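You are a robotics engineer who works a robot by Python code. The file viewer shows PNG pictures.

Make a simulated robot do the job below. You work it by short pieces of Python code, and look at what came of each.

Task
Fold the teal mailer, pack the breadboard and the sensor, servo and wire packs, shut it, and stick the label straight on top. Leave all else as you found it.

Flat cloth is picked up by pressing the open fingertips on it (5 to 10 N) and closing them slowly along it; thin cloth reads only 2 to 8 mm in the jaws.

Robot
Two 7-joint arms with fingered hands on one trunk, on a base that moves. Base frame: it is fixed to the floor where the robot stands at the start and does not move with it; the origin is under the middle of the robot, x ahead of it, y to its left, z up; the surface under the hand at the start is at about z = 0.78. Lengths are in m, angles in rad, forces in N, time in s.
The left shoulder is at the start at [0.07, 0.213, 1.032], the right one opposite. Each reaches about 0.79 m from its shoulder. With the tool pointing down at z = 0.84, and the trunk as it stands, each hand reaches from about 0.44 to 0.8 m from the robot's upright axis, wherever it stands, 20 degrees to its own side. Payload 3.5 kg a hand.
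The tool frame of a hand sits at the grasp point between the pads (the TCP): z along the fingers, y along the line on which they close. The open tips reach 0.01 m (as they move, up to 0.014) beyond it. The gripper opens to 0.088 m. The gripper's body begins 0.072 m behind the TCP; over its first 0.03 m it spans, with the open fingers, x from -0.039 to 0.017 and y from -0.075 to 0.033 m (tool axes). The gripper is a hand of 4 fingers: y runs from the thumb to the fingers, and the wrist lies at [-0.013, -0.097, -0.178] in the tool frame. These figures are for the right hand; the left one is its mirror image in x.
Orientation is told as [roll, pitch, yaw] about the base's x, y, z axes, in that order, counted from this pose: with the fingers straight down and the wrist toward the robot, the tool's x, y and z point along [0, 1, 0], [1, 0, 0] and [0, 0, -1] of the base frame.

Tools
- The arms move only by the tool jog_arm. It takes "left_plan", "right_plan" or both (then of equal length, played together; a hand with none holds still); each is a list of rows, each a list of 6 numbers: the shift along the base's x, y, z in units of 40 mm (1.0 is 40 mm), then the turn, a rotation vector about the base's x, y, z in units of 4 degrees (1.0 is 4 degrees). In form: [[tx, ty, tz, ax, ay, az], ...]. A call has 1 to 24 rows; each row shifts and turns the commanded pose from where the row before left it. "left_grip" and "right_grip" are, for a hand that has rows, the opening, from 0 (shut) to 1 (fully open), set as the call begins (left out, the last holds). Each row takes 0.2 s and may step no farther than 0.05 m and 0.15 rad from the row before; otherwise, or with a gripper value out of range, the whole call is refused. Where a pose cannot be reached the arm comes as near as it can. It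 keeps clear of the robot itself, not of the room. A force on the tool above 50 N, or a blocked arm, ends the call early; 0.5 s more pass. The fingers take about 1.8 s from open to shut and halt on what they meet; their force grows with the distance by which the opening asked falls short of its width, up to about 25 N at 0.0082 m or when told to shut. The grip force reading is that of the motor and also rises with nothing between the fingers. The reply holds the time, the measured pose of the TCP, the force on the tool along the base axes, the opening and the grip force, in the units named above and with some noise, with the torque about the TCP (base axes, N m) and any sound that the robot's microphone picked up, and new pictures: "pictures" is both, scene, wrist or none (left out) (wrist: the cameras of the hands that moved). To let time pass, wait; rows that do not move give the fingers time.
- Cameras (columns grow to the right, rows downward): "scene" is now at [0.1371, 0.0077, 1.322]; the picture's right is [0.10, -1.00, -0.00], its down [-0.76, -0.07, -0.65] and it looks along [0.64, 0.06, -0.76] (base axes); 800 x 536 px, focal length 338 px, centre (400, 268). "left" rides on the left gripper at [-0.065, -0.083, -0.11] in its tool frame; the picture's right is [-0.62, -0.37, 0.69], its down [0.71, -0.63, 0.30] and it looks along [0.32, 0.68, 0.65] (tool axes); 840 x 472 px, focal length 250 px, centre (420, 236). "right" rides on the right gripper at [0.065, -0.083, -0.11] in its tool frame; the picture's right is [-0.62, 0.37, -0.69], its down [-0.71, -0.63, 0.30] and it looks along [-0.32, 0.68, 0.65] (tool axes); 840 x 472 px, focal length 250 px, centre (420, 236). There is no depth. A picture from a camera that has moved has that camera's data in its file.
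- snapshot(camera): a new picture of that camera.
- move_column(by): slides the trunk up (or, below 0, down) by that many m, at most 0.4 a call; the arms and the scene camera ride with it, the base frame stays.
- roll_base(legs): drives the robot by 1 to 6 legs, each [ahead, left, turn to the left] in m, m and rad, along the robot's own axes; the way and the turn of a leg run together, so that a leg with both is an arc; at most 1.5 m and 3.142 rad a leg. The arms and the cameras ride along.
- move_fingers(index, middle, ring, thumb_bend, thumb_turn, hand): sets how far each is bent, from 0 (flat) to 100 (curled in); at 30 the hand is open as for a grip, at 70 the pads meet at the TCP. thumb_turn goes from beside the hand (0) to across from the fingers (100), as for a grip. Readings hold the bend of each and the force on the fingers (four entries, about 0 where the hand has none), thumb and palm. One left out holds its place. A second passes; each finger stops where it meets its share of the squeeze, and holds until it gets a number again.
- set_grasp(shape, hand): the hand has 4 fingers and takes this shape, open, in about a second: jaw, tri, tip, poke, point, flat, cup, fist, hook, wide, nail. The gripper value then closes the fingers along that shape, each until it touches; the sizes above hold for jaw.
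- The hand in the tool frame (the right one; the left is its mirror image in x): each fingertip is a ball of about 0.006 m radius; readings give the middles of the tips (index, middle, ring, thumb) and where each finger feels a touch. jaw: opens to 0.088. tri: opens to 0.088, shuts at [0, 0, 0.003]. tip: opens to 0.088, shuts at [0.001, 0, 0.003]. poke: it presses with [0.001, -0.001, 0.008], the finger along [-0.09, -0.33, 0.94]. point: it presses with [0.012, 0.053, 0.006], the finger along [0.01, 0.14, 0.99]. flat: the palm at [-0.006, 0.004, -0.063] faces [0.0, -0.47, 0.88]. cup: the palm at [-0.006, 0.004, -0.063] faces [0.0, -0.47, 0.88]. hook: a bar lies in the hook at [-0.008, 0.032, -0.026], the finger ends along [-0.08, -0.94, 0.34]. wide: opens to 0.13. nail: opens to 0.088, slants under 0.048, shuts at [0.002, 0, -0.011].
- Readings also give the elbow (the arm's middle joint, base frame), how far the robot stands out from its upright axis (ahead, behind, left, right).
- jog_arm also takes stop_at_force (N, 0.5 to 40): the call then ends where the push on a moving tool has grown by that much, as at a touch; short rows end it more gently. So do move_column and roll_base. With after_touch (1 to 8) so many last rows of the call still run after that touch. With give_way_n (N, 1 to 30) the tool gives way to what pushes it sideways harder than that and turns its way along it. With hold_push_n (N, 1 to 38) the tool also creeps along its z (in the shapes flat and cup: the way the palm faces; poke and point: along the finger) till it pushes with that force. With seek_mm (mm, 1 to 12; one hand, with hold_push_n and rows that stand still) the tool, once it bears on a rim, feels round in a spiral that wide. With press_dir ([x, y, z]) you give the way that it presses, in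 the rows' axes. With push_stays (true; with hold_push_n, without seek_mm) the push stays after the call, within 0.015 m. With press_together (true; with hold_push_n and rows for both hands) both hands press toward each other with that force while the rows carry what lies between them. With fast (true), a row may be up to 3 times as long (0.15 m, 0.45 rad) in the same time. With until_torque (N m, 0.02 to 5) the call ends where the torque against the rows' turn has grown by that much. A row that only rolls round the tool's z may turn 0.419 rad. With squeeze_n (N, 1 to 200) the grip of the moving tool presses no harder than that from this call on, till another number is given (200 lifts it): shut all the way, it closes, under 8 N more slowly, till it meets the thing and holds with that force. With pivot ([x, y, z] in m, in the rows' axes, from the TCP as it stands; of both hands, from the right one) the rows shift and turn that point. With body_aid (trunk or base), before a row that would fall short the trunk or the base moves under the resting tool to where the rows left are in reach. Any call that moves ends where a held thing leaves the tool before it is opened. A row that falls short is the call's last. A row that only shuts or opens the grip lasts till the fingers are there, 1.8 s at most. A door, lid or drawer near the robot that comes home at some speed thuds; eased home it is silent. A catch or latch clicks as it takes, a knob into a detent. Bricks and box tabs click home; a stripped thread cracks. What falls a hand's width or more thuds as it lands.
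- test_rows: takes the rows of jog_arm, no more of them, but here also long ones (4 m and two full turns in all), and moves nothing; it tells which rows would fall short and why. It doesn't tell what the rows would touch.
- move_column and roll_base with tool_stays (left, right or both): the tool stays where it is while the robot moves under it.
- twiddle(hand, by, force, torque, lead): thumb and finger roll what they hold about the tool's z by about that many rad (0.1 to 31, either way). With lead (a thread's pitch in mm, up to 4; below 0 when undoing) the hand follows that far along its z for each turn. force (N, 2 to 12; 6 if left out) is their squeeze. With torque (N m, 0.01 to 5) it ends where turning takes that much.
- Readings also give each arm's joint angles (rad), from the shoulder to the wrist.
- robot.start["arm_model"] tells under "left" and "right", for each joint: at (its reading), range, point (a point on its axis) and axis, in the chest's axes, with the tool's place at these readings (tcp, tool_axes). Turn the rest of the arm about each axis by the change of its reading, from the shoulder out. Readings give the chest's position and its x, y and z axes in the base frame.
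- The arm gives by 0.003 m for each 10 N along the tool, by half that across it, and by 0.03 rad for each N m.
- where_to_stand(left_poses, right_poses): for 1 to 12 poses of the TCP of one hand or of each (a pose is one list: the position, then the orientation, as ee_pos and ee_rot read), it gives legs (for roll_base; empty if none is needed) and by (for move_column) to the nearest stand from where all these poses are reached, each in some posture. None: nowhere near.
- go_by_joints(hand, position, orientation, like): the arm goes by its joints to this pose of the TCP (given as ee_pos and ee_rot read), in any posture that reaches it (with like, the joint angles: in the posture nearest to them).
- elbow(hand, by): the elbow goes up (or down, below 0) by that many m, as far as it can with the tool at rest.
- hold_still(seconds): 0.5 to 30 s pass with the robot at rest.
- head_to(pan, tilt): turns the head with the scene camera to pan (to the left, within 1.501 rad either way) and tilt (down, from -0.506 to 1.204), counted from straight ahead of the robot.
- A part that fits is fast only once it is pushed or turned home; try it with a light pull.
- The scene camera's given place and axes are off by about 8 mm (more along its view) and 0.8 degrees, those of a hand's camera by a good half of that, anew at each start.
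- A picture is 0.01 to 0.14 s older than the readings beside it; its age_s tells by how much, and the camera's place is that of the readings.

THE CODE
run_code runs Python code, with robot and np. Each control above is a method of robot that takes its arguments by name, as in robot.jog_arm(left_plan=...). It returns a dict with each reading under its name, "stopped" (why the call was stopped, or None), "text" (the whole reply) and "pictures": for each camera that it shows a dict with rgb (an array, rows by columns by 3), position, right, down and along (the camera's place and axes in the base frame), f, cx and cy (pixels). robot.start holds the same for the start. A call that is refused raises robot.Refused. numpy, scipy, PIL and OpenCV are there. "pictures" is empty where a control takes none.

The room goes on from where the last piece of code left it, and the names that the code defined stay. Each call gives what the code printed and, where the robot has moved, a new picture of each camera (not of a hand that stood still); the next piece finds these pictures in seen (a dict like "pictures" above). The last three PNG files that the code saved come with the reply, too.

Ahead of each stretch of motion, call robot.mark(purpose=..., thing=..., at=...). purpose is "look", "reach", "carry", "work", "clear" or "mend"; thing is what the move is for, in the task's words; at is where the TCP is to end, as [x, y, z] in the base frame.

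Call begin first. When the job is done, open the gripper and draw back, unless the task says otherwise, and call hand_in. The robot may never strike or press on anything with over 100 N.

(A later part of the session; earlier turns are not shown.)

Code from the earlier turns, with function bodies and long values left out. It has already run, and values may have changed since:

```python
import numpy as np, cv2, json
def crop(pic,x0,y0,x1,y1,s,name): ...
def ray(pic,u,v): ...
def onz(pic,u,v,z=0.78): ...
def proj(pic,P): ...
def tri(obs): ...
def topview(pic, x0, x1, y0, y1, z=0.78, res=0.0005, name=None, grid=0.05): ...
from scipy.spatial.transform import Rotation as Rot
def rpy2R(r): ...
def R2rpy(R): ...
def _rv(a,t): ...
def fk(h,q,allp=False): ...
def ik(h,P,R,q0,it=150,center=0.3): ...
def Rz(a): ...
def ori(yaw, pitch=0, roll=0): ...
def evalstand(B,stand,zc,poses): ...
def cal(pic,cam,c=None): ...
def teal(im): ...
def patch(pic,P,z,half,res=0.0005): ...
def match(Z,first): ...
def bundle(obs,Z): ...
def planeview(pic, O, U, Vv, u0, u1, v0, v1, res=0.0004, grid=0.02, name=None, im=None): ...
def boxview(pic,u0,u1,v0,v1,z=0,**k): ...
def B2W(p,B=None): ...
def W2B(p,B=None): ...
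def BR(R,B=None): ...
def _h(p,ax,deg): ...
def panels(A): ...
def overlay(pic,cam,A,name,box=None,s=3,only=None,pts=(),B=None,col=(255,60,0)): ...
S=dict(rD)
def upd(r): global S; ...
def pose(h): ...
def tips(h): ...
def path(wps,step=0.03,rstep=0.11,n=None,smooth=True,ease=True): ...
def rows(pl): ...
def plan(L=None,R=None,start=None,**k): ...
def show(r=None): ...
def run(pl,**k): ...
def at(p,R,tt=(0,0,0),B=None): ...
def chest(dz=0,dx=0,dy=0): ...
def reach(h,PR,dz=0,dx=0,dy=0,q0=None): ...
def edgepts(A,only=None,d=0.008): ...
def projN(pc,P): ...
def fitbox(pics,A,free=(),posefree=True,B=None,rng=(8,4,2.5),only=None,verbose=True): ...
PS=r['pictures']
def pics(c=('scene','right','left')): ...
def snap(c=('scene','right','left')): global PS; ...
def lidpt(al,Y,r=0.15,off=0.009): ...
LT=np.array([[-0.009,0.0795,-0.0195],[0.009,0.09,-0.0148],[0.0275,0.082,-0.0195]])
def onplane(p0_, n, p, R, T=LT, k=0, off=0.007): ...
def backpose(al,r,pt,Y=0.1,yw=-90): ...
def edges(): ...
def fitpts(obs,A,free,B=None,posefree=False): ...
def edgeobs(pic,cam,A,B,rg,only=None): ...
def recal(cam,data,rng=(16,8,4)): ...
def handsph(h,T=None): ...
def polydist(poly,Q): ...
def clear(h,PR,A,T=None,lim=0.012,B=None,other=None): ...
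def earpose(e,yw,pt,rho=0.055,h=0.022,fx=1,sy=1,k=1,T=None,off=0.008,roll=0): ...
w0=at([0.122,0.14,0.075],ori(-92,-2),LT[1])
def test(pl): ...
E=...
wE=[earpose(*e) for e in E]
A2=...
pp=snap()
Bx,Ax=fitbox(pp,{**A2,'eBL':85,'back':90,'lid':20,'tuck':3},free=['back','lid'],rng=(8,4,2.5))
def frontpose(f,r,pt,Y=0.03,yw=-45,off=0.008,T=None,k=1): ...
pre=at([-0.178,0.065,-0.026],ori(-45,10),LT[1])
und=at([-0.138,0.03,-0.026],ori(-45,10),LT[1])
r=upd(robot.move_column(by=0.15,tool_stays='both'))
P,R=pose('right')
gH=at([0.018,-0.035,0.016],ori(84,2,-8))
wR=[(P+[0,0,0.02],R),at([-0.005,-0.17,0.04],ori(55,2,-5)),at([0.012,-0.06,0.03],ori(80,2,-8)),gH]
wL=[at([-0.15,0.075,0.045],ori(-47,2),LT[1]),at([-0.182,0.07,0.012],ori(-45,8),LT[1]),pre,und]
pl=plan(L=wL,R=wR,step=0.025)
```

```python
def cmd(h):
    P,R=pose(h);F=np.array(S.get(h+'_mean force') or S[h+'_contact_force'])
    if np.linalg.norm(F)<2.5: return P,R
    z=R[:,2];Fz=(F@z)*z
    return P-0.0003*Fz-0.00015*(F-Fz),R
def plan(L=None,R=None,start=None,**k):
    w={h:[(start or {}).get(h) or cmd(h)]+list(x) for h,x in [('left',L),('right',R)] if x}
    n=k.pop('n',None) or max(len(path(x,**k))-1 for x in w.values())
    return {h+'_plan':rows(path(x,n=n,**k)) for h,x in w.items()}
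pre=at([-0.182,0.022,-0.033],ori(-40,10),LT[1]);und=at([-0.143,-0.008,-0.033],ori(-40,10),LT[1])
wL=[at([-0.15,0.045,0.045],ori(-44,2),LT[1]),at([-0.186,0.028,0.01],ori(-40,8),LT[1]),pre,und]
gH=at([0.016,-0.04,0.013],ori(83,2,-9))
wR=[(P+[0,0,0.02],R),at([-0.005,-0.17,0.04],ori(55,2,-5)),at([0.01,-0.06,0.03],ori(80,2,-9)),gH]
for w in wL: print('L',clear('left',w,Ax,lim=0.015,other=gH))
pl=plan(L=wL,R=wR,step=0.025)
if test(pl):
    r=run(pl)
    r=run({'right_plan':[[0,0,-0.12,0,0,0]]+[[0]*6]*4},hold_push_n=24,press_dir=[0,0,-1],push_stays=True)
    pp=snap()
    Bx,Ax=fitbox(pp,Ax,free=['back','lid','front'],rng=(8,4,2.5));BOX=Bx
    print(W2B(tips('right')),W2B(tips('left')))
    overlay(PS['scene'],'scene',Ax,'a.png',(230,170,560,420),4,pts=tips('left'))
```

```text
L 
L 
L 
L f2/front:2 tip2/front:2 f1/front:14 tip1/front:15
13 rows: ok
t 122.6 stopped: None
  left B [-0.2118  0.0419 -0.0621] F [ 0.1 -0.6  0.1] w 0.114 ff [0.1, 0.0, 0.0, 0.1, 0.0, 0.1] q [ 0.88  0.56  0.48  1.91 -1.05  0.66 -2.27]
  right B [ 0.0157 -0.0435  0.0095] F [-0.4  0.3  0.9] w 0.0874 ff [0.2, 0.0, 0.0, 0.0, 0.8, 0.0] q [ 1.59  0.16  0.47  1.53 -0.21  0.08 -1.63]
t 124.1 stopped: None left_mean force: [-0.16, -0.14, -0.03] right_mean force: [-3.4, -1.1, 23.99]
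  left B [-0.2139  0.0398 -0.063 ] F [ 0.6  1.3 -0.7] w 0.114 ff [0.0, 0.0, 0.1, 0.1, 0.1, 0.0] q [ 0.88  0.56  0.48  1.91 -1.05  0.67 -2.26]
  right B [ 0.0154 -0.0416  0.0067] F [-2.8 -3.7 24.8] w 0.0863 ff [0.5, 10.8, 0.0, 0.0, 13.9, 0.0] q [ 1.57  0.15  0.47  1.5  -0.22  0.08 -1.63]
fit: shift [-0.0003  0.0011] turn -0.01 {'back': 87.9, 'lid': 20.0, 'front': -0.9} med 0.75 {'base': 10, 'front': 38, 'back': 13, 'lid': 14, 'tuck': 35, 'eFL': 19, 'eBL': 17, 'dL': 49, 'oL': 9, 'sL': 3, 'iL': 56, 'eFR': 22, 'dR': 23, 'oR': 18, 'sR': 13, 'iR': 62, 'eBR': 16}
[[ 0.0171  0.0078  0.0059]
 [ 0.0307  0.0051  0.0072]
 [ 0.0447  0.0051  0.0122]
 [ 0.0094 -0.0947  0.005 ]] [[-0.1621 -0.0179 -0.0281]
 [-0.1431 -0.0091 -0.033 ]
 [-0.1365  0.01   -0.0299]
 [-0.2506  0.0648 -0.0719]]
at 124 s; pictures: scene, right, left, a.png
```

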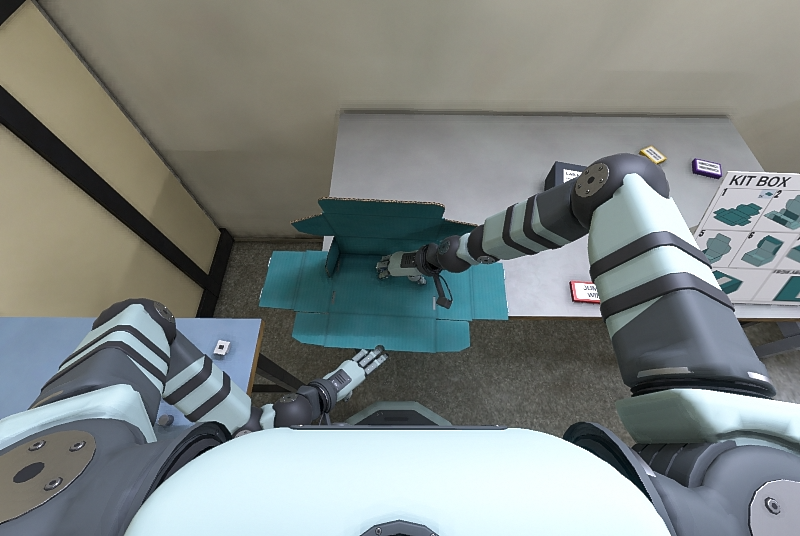

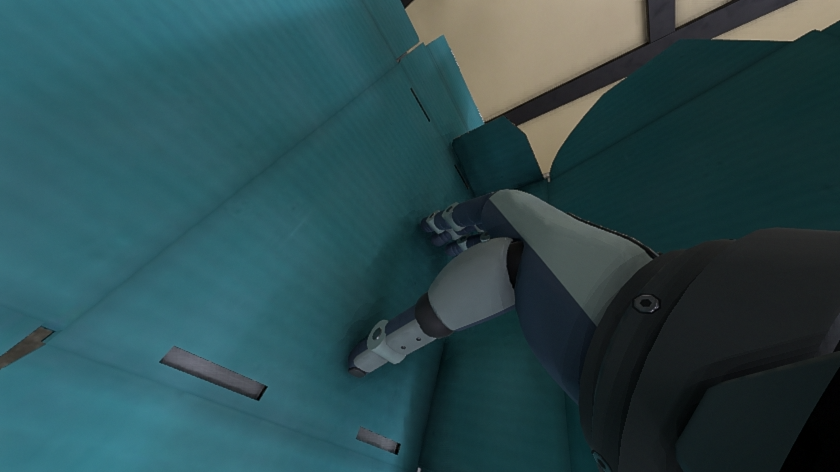

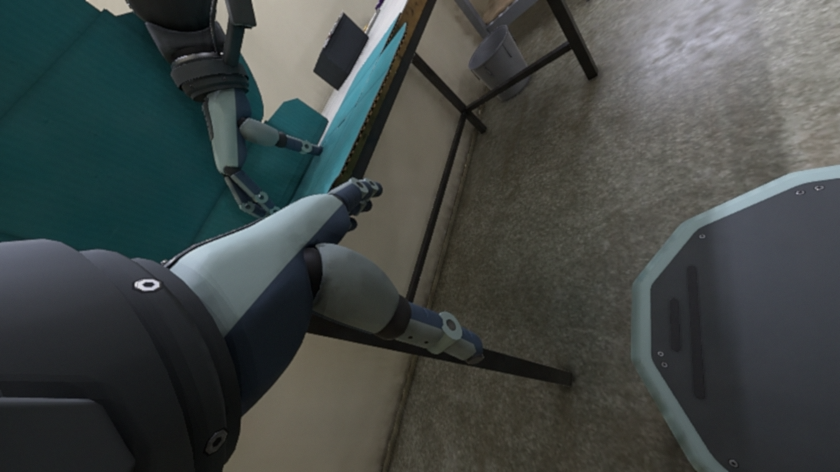

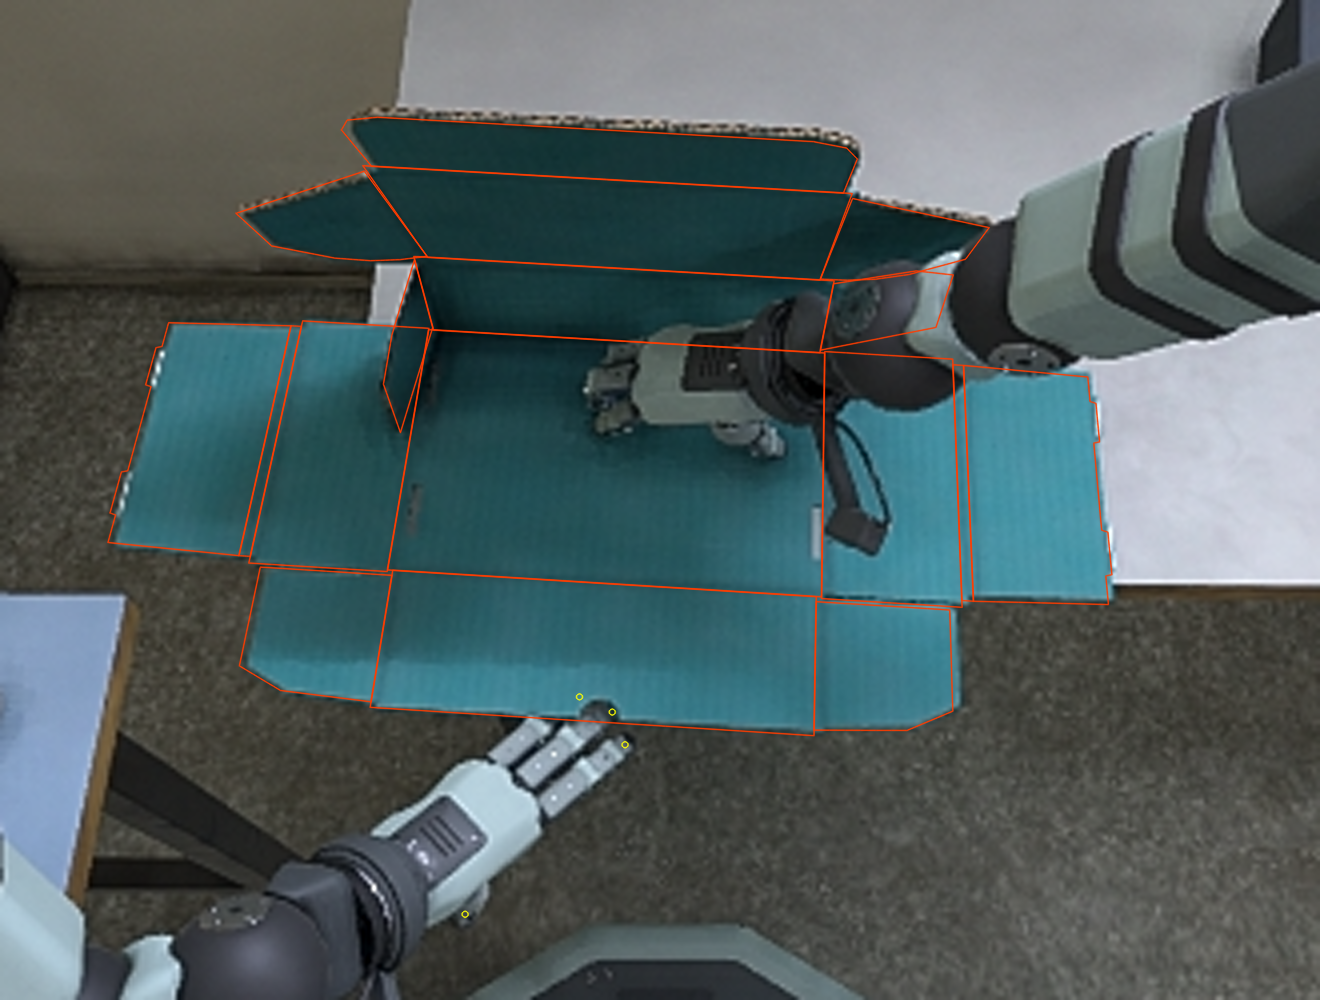

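```python
def armclear(h,q=None):
    c,C=chest();p,r_,pts,_=fk(h,S[h+'_joint angles'] if q is None else q,True);pts=c+pts@C.T
    Q=np.vstack([np.linspace(pts[3],pts[4],8),pts[5]])
    return pts[3],pts[4],(np.linalg.norm(np.maximum(np.c_[Q[:,0]-0.45,0.645-Q[:,1],Q[:,2]-0.84],0),axis=1)-0.05).min()
print(S['left_elbow'],armclear('left'))
FP=[(12,.058,10,0,-40,.016),(32,.057,10,.004,-40),(55,.058,8,.008,-40),(80,.06,2,.01,-40),(105,.06,-5,.012,-40),(127,.06,-11,.012,-40),(145,.06,-16,.012,-40)]
wF=[frontpose(*a) for a in FP]
for a,w in zip(FP,wF): print(a[0],clear('left',w,{**Ax,'front':a[0]},other=pose('right')),'| R',clear('right',pose('right'),{**Ax,'front':a[0]},lim=0.012).replace('/base','/b'))
pl=plan(L=wF,step=0.011);ok=test(pl)
```

```text
[0.341, 0.7199, 1.057] (array([0.3407, 0.7186, 1.0596]), array([0.2233, 0.6145, 0.9004]), np.float64(0.01763304375874633))
12 f2/front:-6 tip2/front:-6 tip1/front:6 f1/front:7 tip0/front:11 | R tip3/b:-1 tip0/b:0 tip1/b:1 tip2/b:6
32 tip2/front:-3 f2/front:-2 tip1/front:8 f1/front:11 | R tip3/b:-1 tip0/b:0 tip1/b:1 tip2/b:6
55 tip2/front:2 f2/front:9 tip1/front:9 | R tip3/b:-1 tip0/b:0 tip1/b:1 tip2/b:6
80 tip2/front:2 tip1/front:9 | R tip3/b:-1 tip0/b:0 tip1/b:1 tip2/b:6
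105 tip2/front:2 tip1/front:8 | R tip3/b:-1 tip0/b:0 tip1/b:1 tip2/b:6
127 tip2/front:2 tip1/front:5 | R tip3/b:-1 tip0/b:0 tip1/b:1 tip2/b:6
145 tip1/front:3 tip2/front:3 tip1/other f0:31 | R tip3/b:-1 tip0/b:0 tip1/b:1 tip2/b:6 thb/front:7
19 rows: ok
at 124 s; pictures: scene
```

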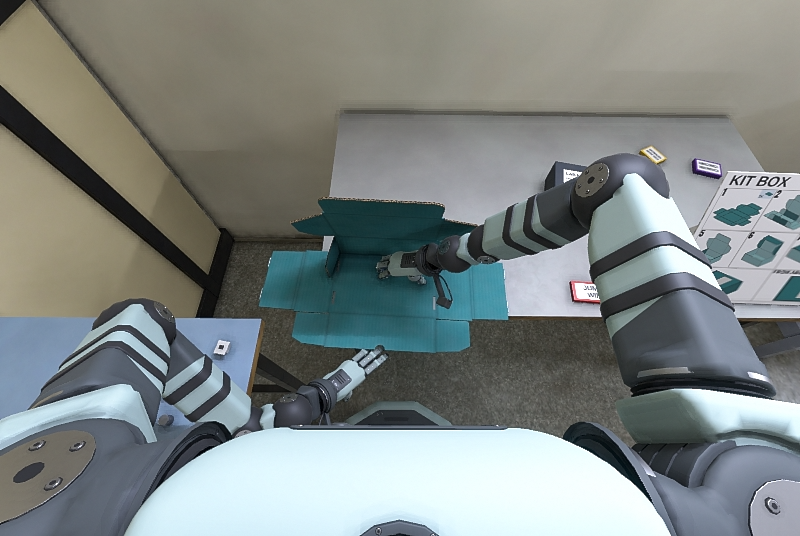

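```python
robot.mark(purpose="work", thing="teal mailer: front wall", at=wF[-1][0].round(3).tolist())
r=run(pl)
r=upd(robot.hold_still(seconds=2.0));print(r['time_s'],r['left_finger forces'],r['left_mean force'],r['right_finger forces'])
pp=snap()
Bx,A2=fitbox(pp,{**Ax,'front':143,'eFL':-10,'eFR':-10},free=[],rng=(8,4,2.5),only=['tuck','dL','dR','oL','iL','oR','iR'])
print(W2B(tips('left'),Bx))
overlay(PS['scene'],'scene',A2,'a.png',(230,170,560,420),4,pts=tips('left'),B=Bx)
overlay(PS['right'],'right',A2,'b.png',None,1.6,B=Bx)
overlay(PS['left'],'left',A2,'c.png',None,1.6,B=Bx)
```

```text
t 128.4 stopped: None
  left B [-0.114   0.0637  0.0547] F [-2.9  0.7  1.3] w 0.114 ff [0.0, 1.2, 3.8, 0.1, 0.0, 0.0] q [ 1.82  0.31  0.52  2.14  0.29  0.49 -0.87]
  right B [ 0.0174 -0.0419  0.0069] F [-0.5 -1.7 23.3] w 0.0807 ff [0.2, 7.2, 0.0, 0.0, 16.2, 0.0] q [ 1.57  0.14  0.47  1.5  -0.2   0.09 -1.62]
130.5 [0.1, 1.3, 2.5, 0.0, 0.0, 0.0] [-3.89, 0.5, 1.05] [0.5, 6.9, 0.0, 0.0, 15.5, 0.0]
fit: shift [ 0.0033 -0.0002] turn -0.72 {} med 0.74 {'tuck': 36, 'dL': 44, 'oL': 28, 'iL': 39, 'dR': 7, 'oR': 32, 'iR': 43}
[[-0.0596  0.0017  0.0542]
 [-0.0436  0.013   0.0459]
 [-0.0385  0.0297  0.0504]
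 [-0.1546  0.0881  0.066 ]]
at 131 s; pictures: scene, right, left, a.png, b.png, c.png
```

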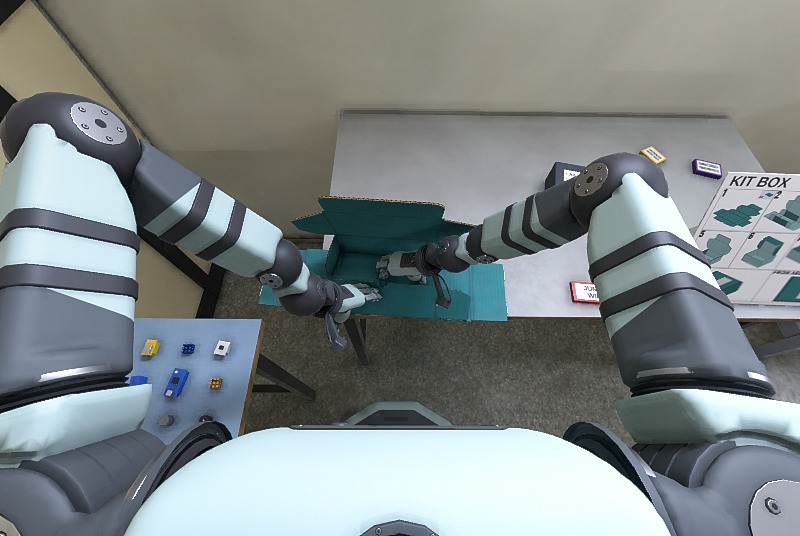

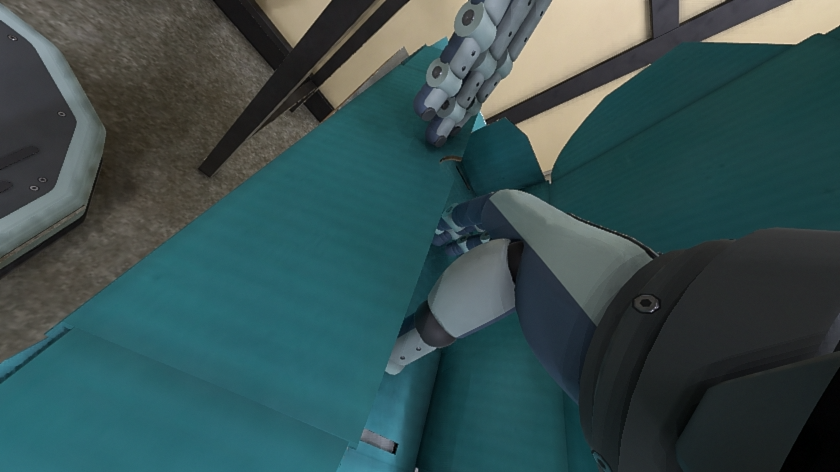

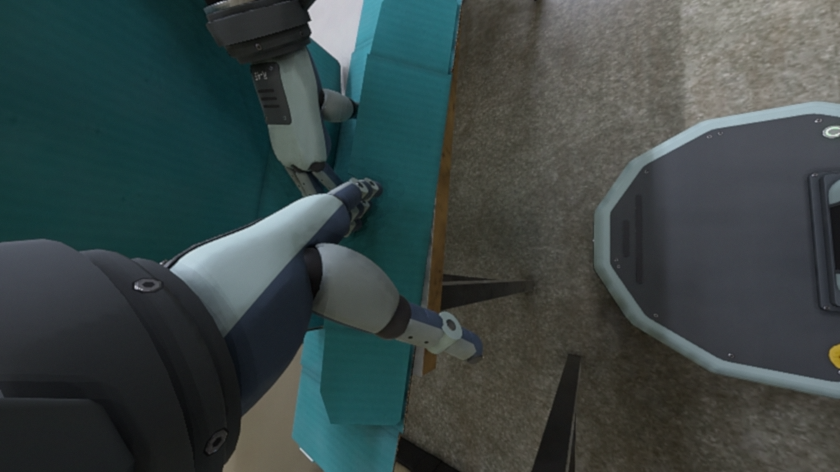

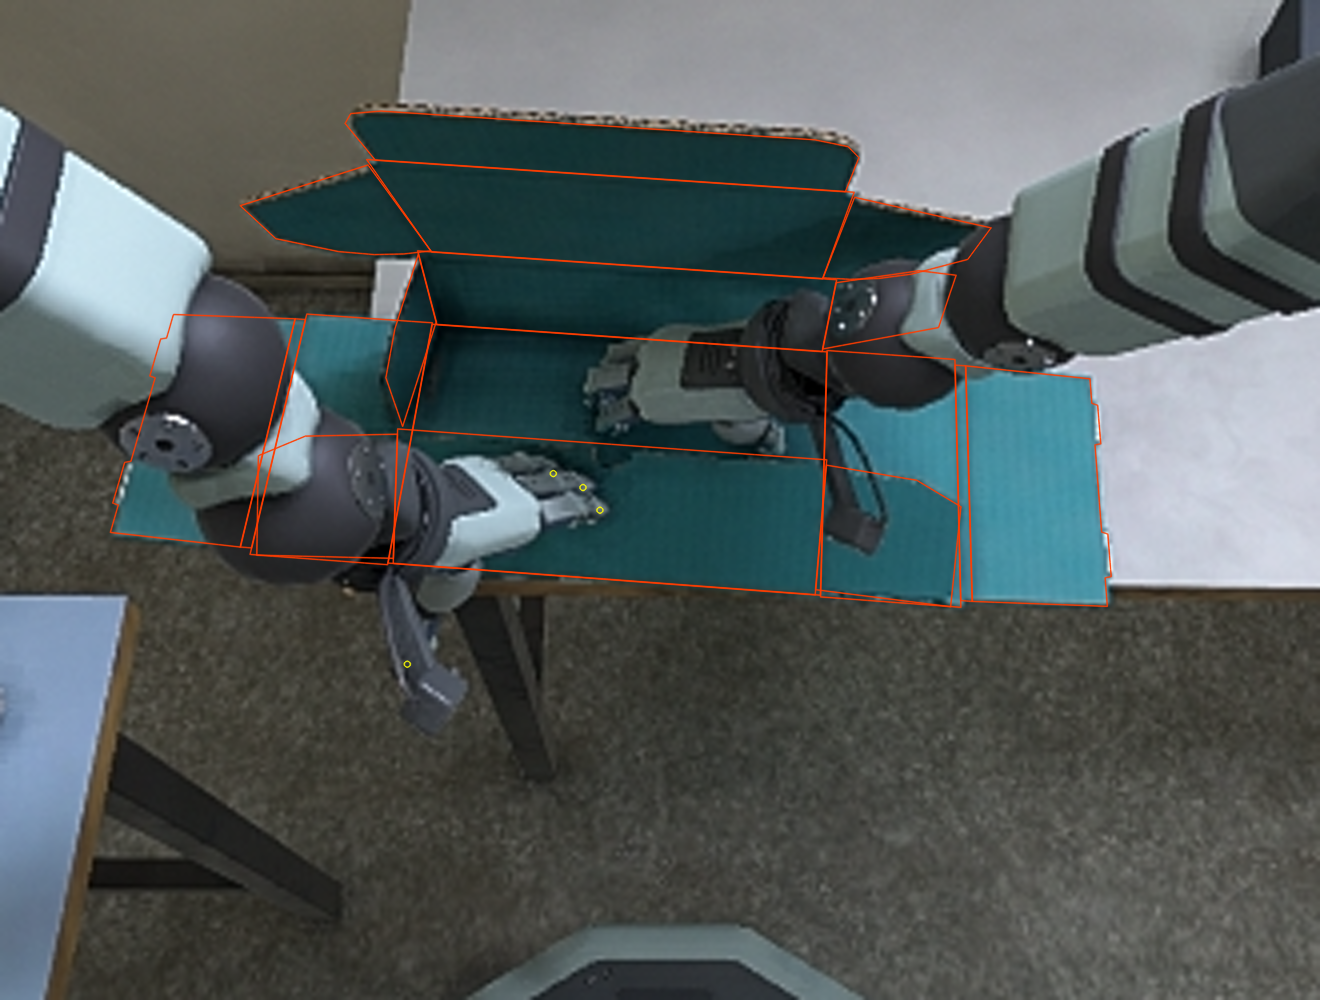

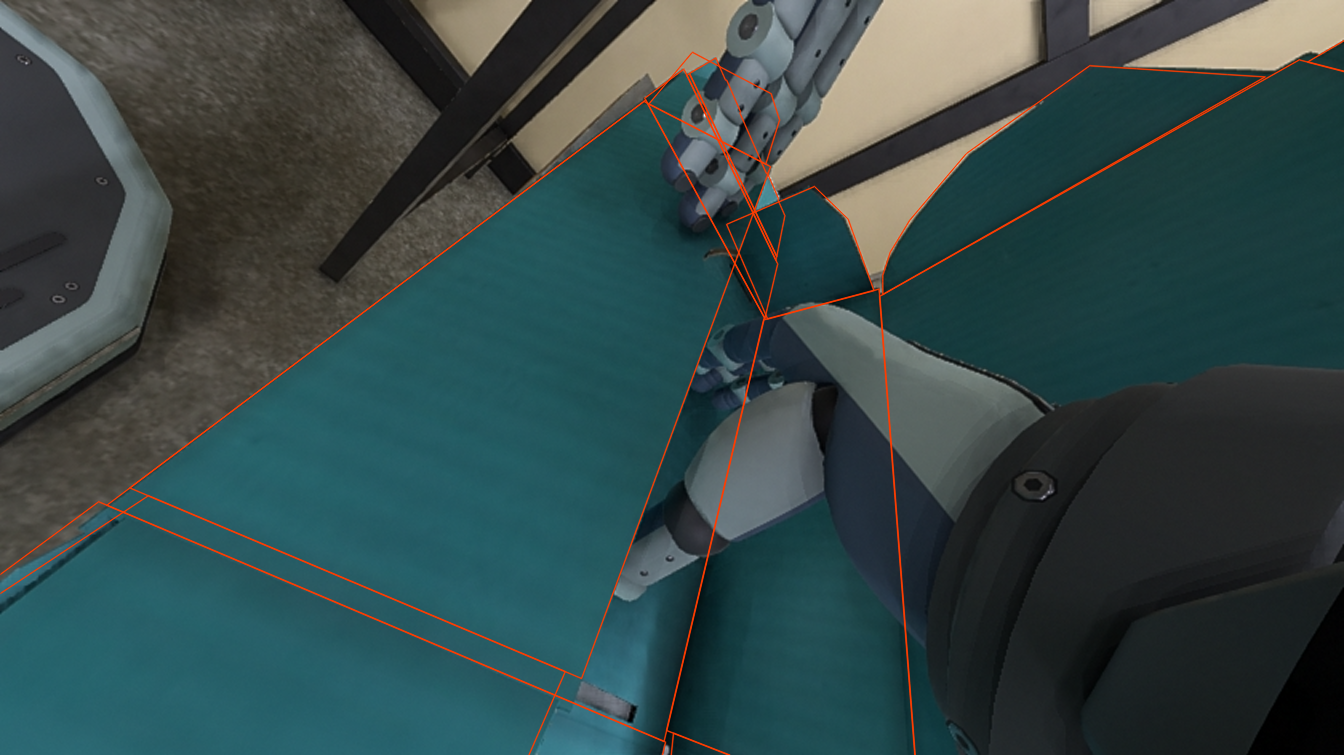

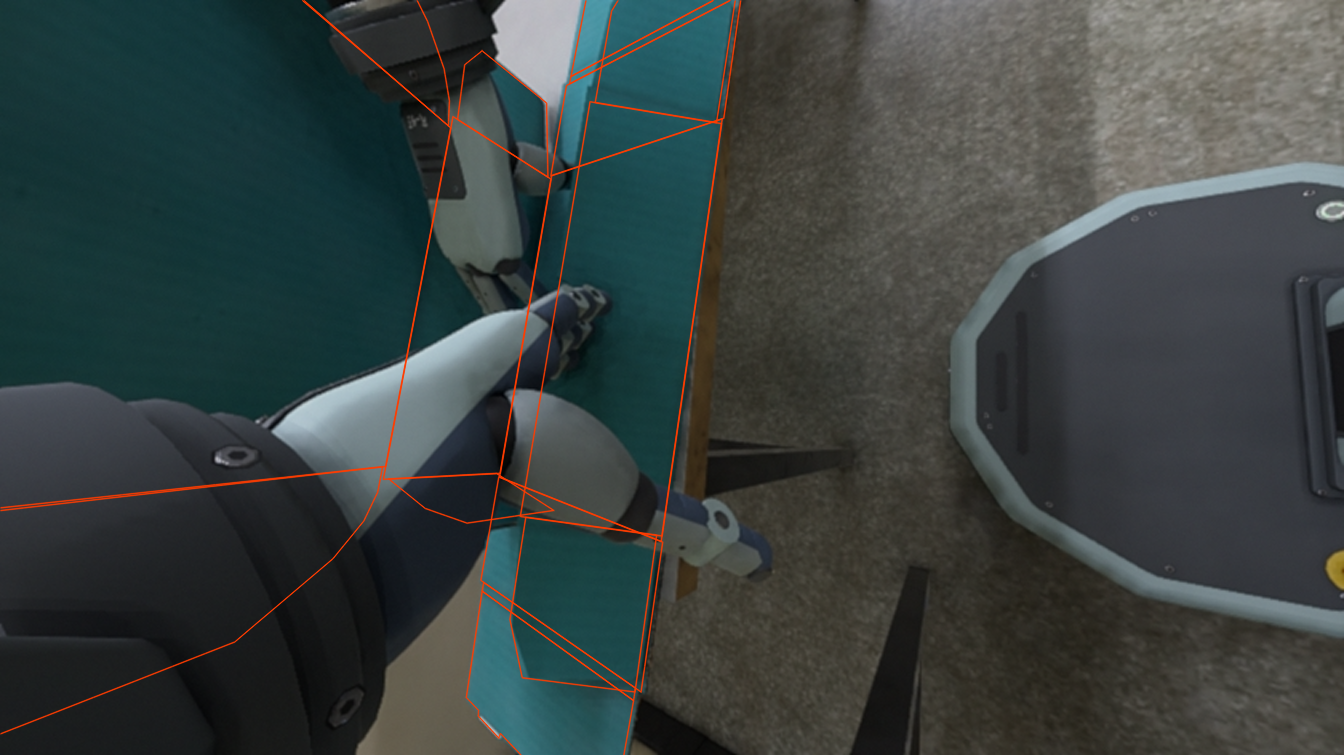

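```python
BOX=Bx
w=frontpose(150,.06,-17,.012,-40,0.007)
r=run({'left_plan':plan(L=[w],n=3)['left_plan']+[[0]*6]*6},stop_at_force=14)
wC=[frontpose(122,.06,-10,.02,-40),frontpose(95,.058,-8,.04,-40),at([-0.118,0.09,0.04],ori(-35,-14),LT[1])]
robot.mark(purpose="clear", thing="teal mailer: front wall", at=wC[-1][0].round(3).tolist())
pl=plan(L=wC,step=0.018)
if test(pl):
    r=run(pl)
    pp=snap()
    Bx,A2=fitbox(pp,{**Ax,'front':85,'eFL':-6,'eFR':-6},free=['front','back','lid'],rng=(10,6,4,2.5))
    overlay(PS['scene'],'scene',A2,'a.png',(230,170,560,420),4,pts=tips('left'),B=Bx)
    overlay(PS['right'],'right',A2,'b.png',None,1.6,B=Bx)
    overlay(PS['left'],'left',A2,'c.png',None,1.6,B=Bx)
```

```text
t 134.8 stopped: stopped in row 4 (left hand): the force on the tool changed by as much as was asked; the commanded pose now lies on the row's line, as far along as the tool got
  left B [-0.1093  0.0623  0.0533] F [-5.3  0.9  4.3] w 0.114 ff [0.0, 3.8, 3.0, 0.1, 0.0, 0.0] q [ 1.82  0.31  0.51  2.12  0.28  0.48 -0.9 ]
  right B [ 0.0143 -0.0412  0.0071] F [-0.6 -0.5 25.4] w 0.0776 ff [0.1, 9.7, 0.1, 0.0, 14.8, 0.0] q [ 1.57  0.15  0.47  1.5  -0.21  0.08 -1.63]
8 rows: ok
t 137.9 stopped: None
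  left B [-0.1957  0.1364  0.0453] F [1.4 0.2 0.1] w 0.114 ff [0.0, 0.0, 0.0, 0.0, 0.0, 0.0] q [ 1.78  0.61  0.26  2.37  0.03  0.74 -1.24]
  right B [ 0.0142 -0.0413  0.0071] F [-1.9 -1.  23.6] w 0.0782 ff [0.2, 8.8, 0.0, 0.0, 14.6, 0.1] q [ 1.57  0.15  0.47  1.5  -0.21  0.08 -1.63]
fit: shift [-0.0002  0.0001] turn 0.09 {'front': 82.5, 'back': 87.3, 'lid': 20.9} med 0.74 {'base': 49, 'front': 50, 'back': 9, 'lid': 4, 'tuck': 37, 'eFL': 15, 'eBL': 22, 'dL': 57, 'oL': 12, 'sL': 2, 'iL': 71, 'eFR': 12, 'dR': 7, 'oR': 20, 'sR': 1, 'iR': 37}
at 139 s; pictures: scene, right, left, a.png, b.png, c.png
```

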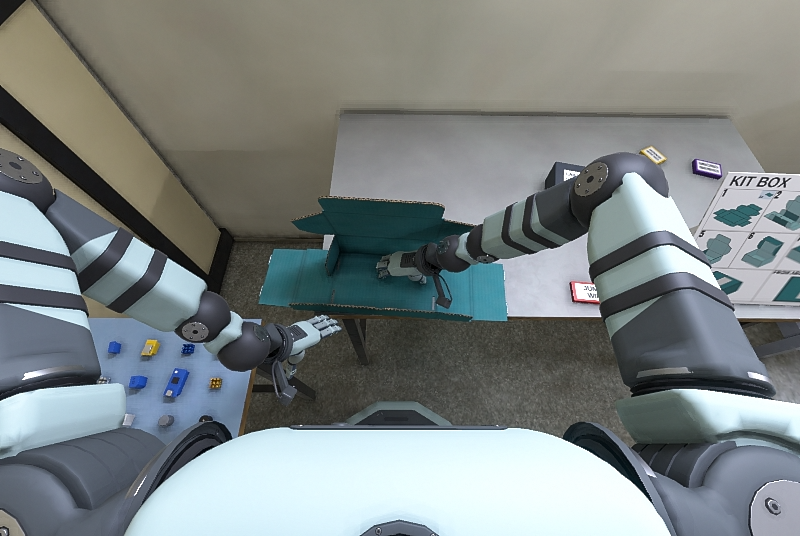

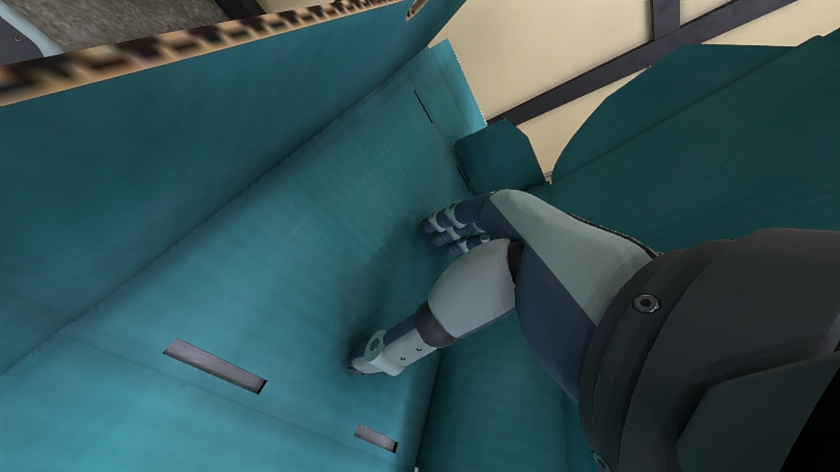

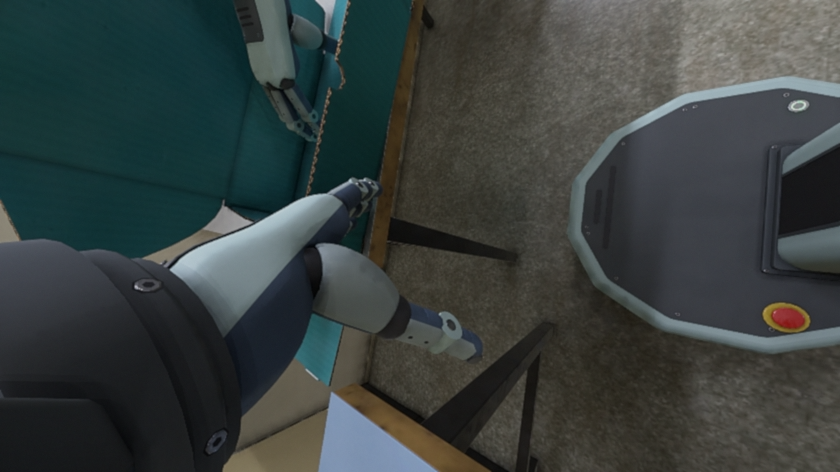

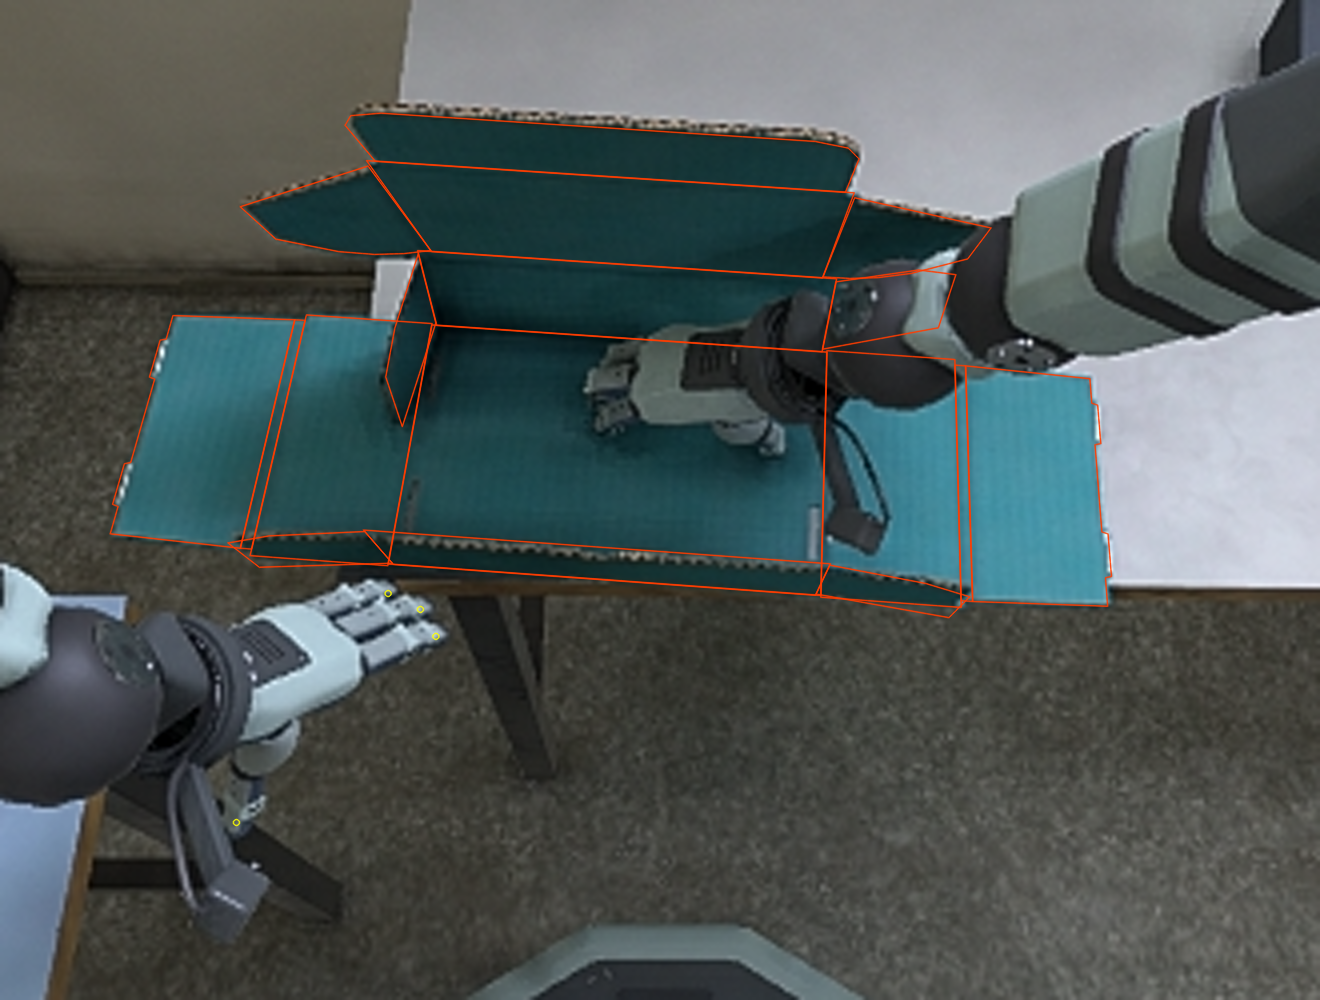

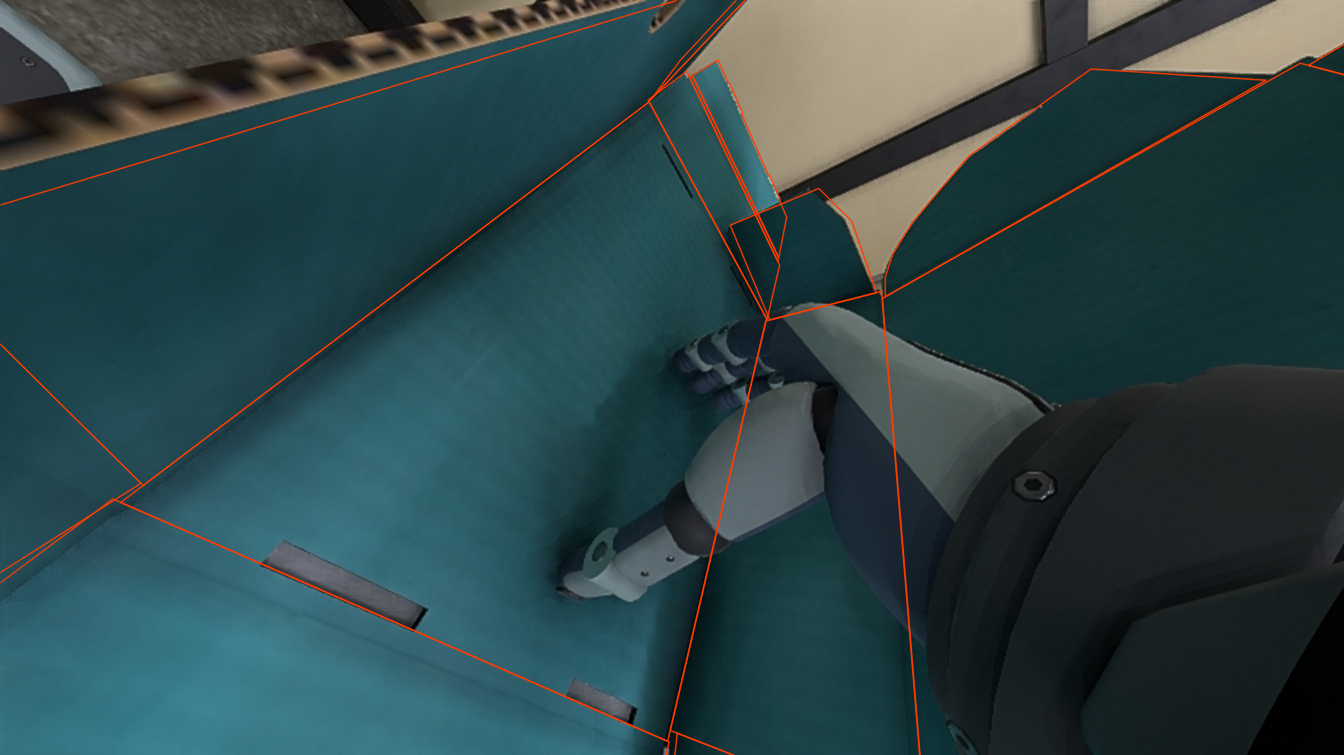

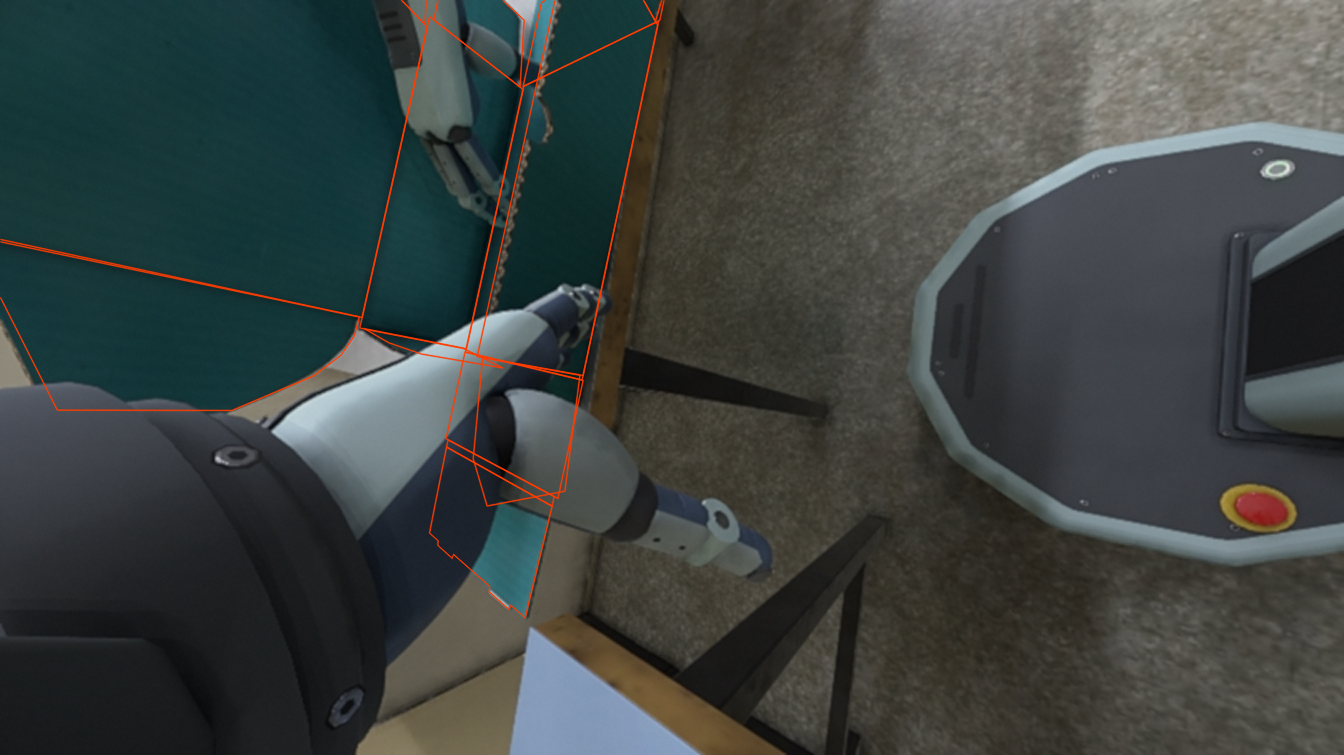

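```python
BOX=Bx;Ax=A2
E=[(-22,-30,-28,.05,.03),(0,-35,-32,.05,.026),(25,-48,-33,.05,.024),(50,-60,-32,.052,.022),(75,-70,-30,.055,.022),(100,-77,-27,.06,.022),(125,-80,-24,.066,.022),(149,-80,-22,.073,.022)]
wE=[earpose(*e,fx=-1) for e in E]
for e,w in zip(E,wE): print(e[0],W2B(w[0]+LT[0]@w[1].T),clear('left',w,{**Ax,'eFL':max(e[0],-5)},other=pose('right')))
pl=plan(L=wE,step=0.016);ok=test(pl)
```

```text
-22 [-0.131   0.147   0.0391] 
0 [-0.1097  0.1589  0.0355] tip2/eFL:-2 f2/eFL:1 tip1/eFL:6 tip3/BLUE:17
25 [-0.0858  0.1627  0.0337] tip2/eFL:-2 f2/eFL:0 tip1/eFL:3 f1/eFL:11 tip3/BLUE:16
50 [-0.0631  0.1561  0.0315] tip2/eFL:0 tip1/eFL:1 f2/eFL:4 tip0/eFL:7 f0/eFL:9 f1/eFL:11 tip3/BLUE:12
75 [-0.0472  0.1421  0.0313] tip1/eFL:2 tip0/eFL:4 tip2/eFL:7 f0/eFL:10
100 [-0.0376  0.1208  0.031 ] tip0/eFL:0 tip2/eBL:2 tip1/eFL:3 f2/eBL:8 f0/eFL:9
125 [-0.0352  0.0991  0.0306] tip0/eFL:2 f2/eBL:5 tip2/eBL:7 tip1/eFL:11 f0/eFL:12
149 [-0.0417  0.0735  0.0303] tip0/eFL:4 f0/eFL:11
19 rows: ok
at 141 s; pictures: scene
```

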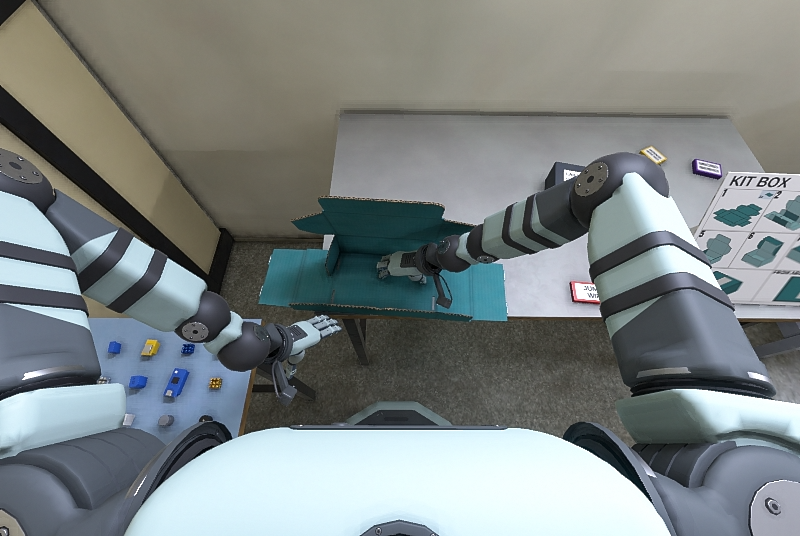

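```python
E[0]=(-22,-30,-28,.04,.03);E[1]=(0,-35,-32,.04,.026);E[2]=(25,-48,-33,.044,.024);E[-1]=(151,-80,-22,.073,.022)
wE=[earpose(*e,fx=-1) for e in E]
robot.mark(purpose="work", thing="teal mailer: left front ear", at=wE[-1][0].round(3).tolist())
r=run({'left_plan':plan(L=wE,step=0.016)['left_plan']})
r=upd(robot.hold_still(seconds=1.5));print(r['time_s'],r['left_finger forces'],r['left_mean force'],r['right_finger forces'])
pp=snap()
overlay(PS['right'],'right',{**Ax,'eFL':147,'front':78},'b.png',(200,0,640,300),3)
wC=[earpose(120,-80,-23,.066,.022,fx=-1),earpose(92,-80,-22,.06,.024,fx=-1),at([-0.015,0.2,0.04],ori(-80,-18),LT[1])]
robot.mark(purpose="clear", thing="teal mailer: left front ear", at=wC[-1][0].round(3).tolist())
for w in wC: print(clear('left',w,{**Ax,'eFL':85}))
pl=plan(L=wC,step=0.02)
if test(pl):
    r=run(pl);pp=snap()
    Bx,A2=fitbox(pp,{**Ax,'eFL':84},free=['front','back','lid'],rng=(8,4,2.5))
    overlay(PS['scene'],'scene',A2,'a.png',(230,170,560,420),4,pts=tips('left'),B=Bx)
    overlay(PS['left'],'left',A2,'c.png',None,1.6,B=Bx)
```

```text
t 145.2 stopped: None
  left B [-0.0478  0.1527  0.0413] F [ 0.5  0.4 -0.2] w 0.1135 ff [0.6, 0.1, 0.1, 0.0, 0.0, 0.0] q [ 1.87  0.3   0.28  1.76  0.1  -0.14 -1.67]
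  right B [ 0.0147 -0.0411  0.0073] F [-1.  -0.1 24.3] w 0.0779 ff [8.7, 1.9, 0.0, 0.1, 13.2, 0.0] q [ 1.57  0.15  0.47  1.5  -0.21  0.08 -1.63]
146.8 [0.5, 0.0, 0.0, 0.1, 0.0, 0.0] [0.46, 0.51, 0.04] [8.3, 0.4, 0.0, 0.0, 15.8, 0.1]
f0/eFL:-8 f1/eFL:-6 tip1/eFL:-4 tip0/eFL:1 f2/eFL:1 f2/eBL:3 tip2/eBL:3
tip1/eFL:-4 tip0/eFL:0 tip2/eFL:3 tip2/eBL:4 f0/eFL:11

9 rows: ok
t 149.9 stopped: None
  left B [-0.0409  0.2875  0.0543] F [ 0.9 -0.1  0.1] w 0.1138 ff [0.1, 0.1, 0.0, 0.1, 0.0, 0.1] q [ 1.93  0.57  0.07  1.6  -0.06 -0.42 -1.95]
  right B [ 0.0149 -0.0413  0.0074] F [-0.1 -2.6 24.2] w 0.0775 ff [10.2, 0.0, 0.0, 0.0, 14.2, 0.1] q [ 1.57  0.15  0.47  1.5  -0.21  0.08 -1.63]
fit: shift [ 0.0001 -0.001 ] turn -0.22 {'front': 77.5, 'back': 88.9, 'lid': 18.8} med 0.55 {'base': 33, 'back': 14, 'lid': 7, 'tuck': 37, 'eBL': 22, 'dL': 49, 'oL': 23, 'sL': 3, 'iL': 46, 'eFR': 1, 'dR': 8, 'oR': 6, 'sR': 1, 'iR': 37, 'eFL': 14, 'front': 42, 'eBR': 4}
at 151 s; pictures: scene, left, b.png, a.png, c.png
```

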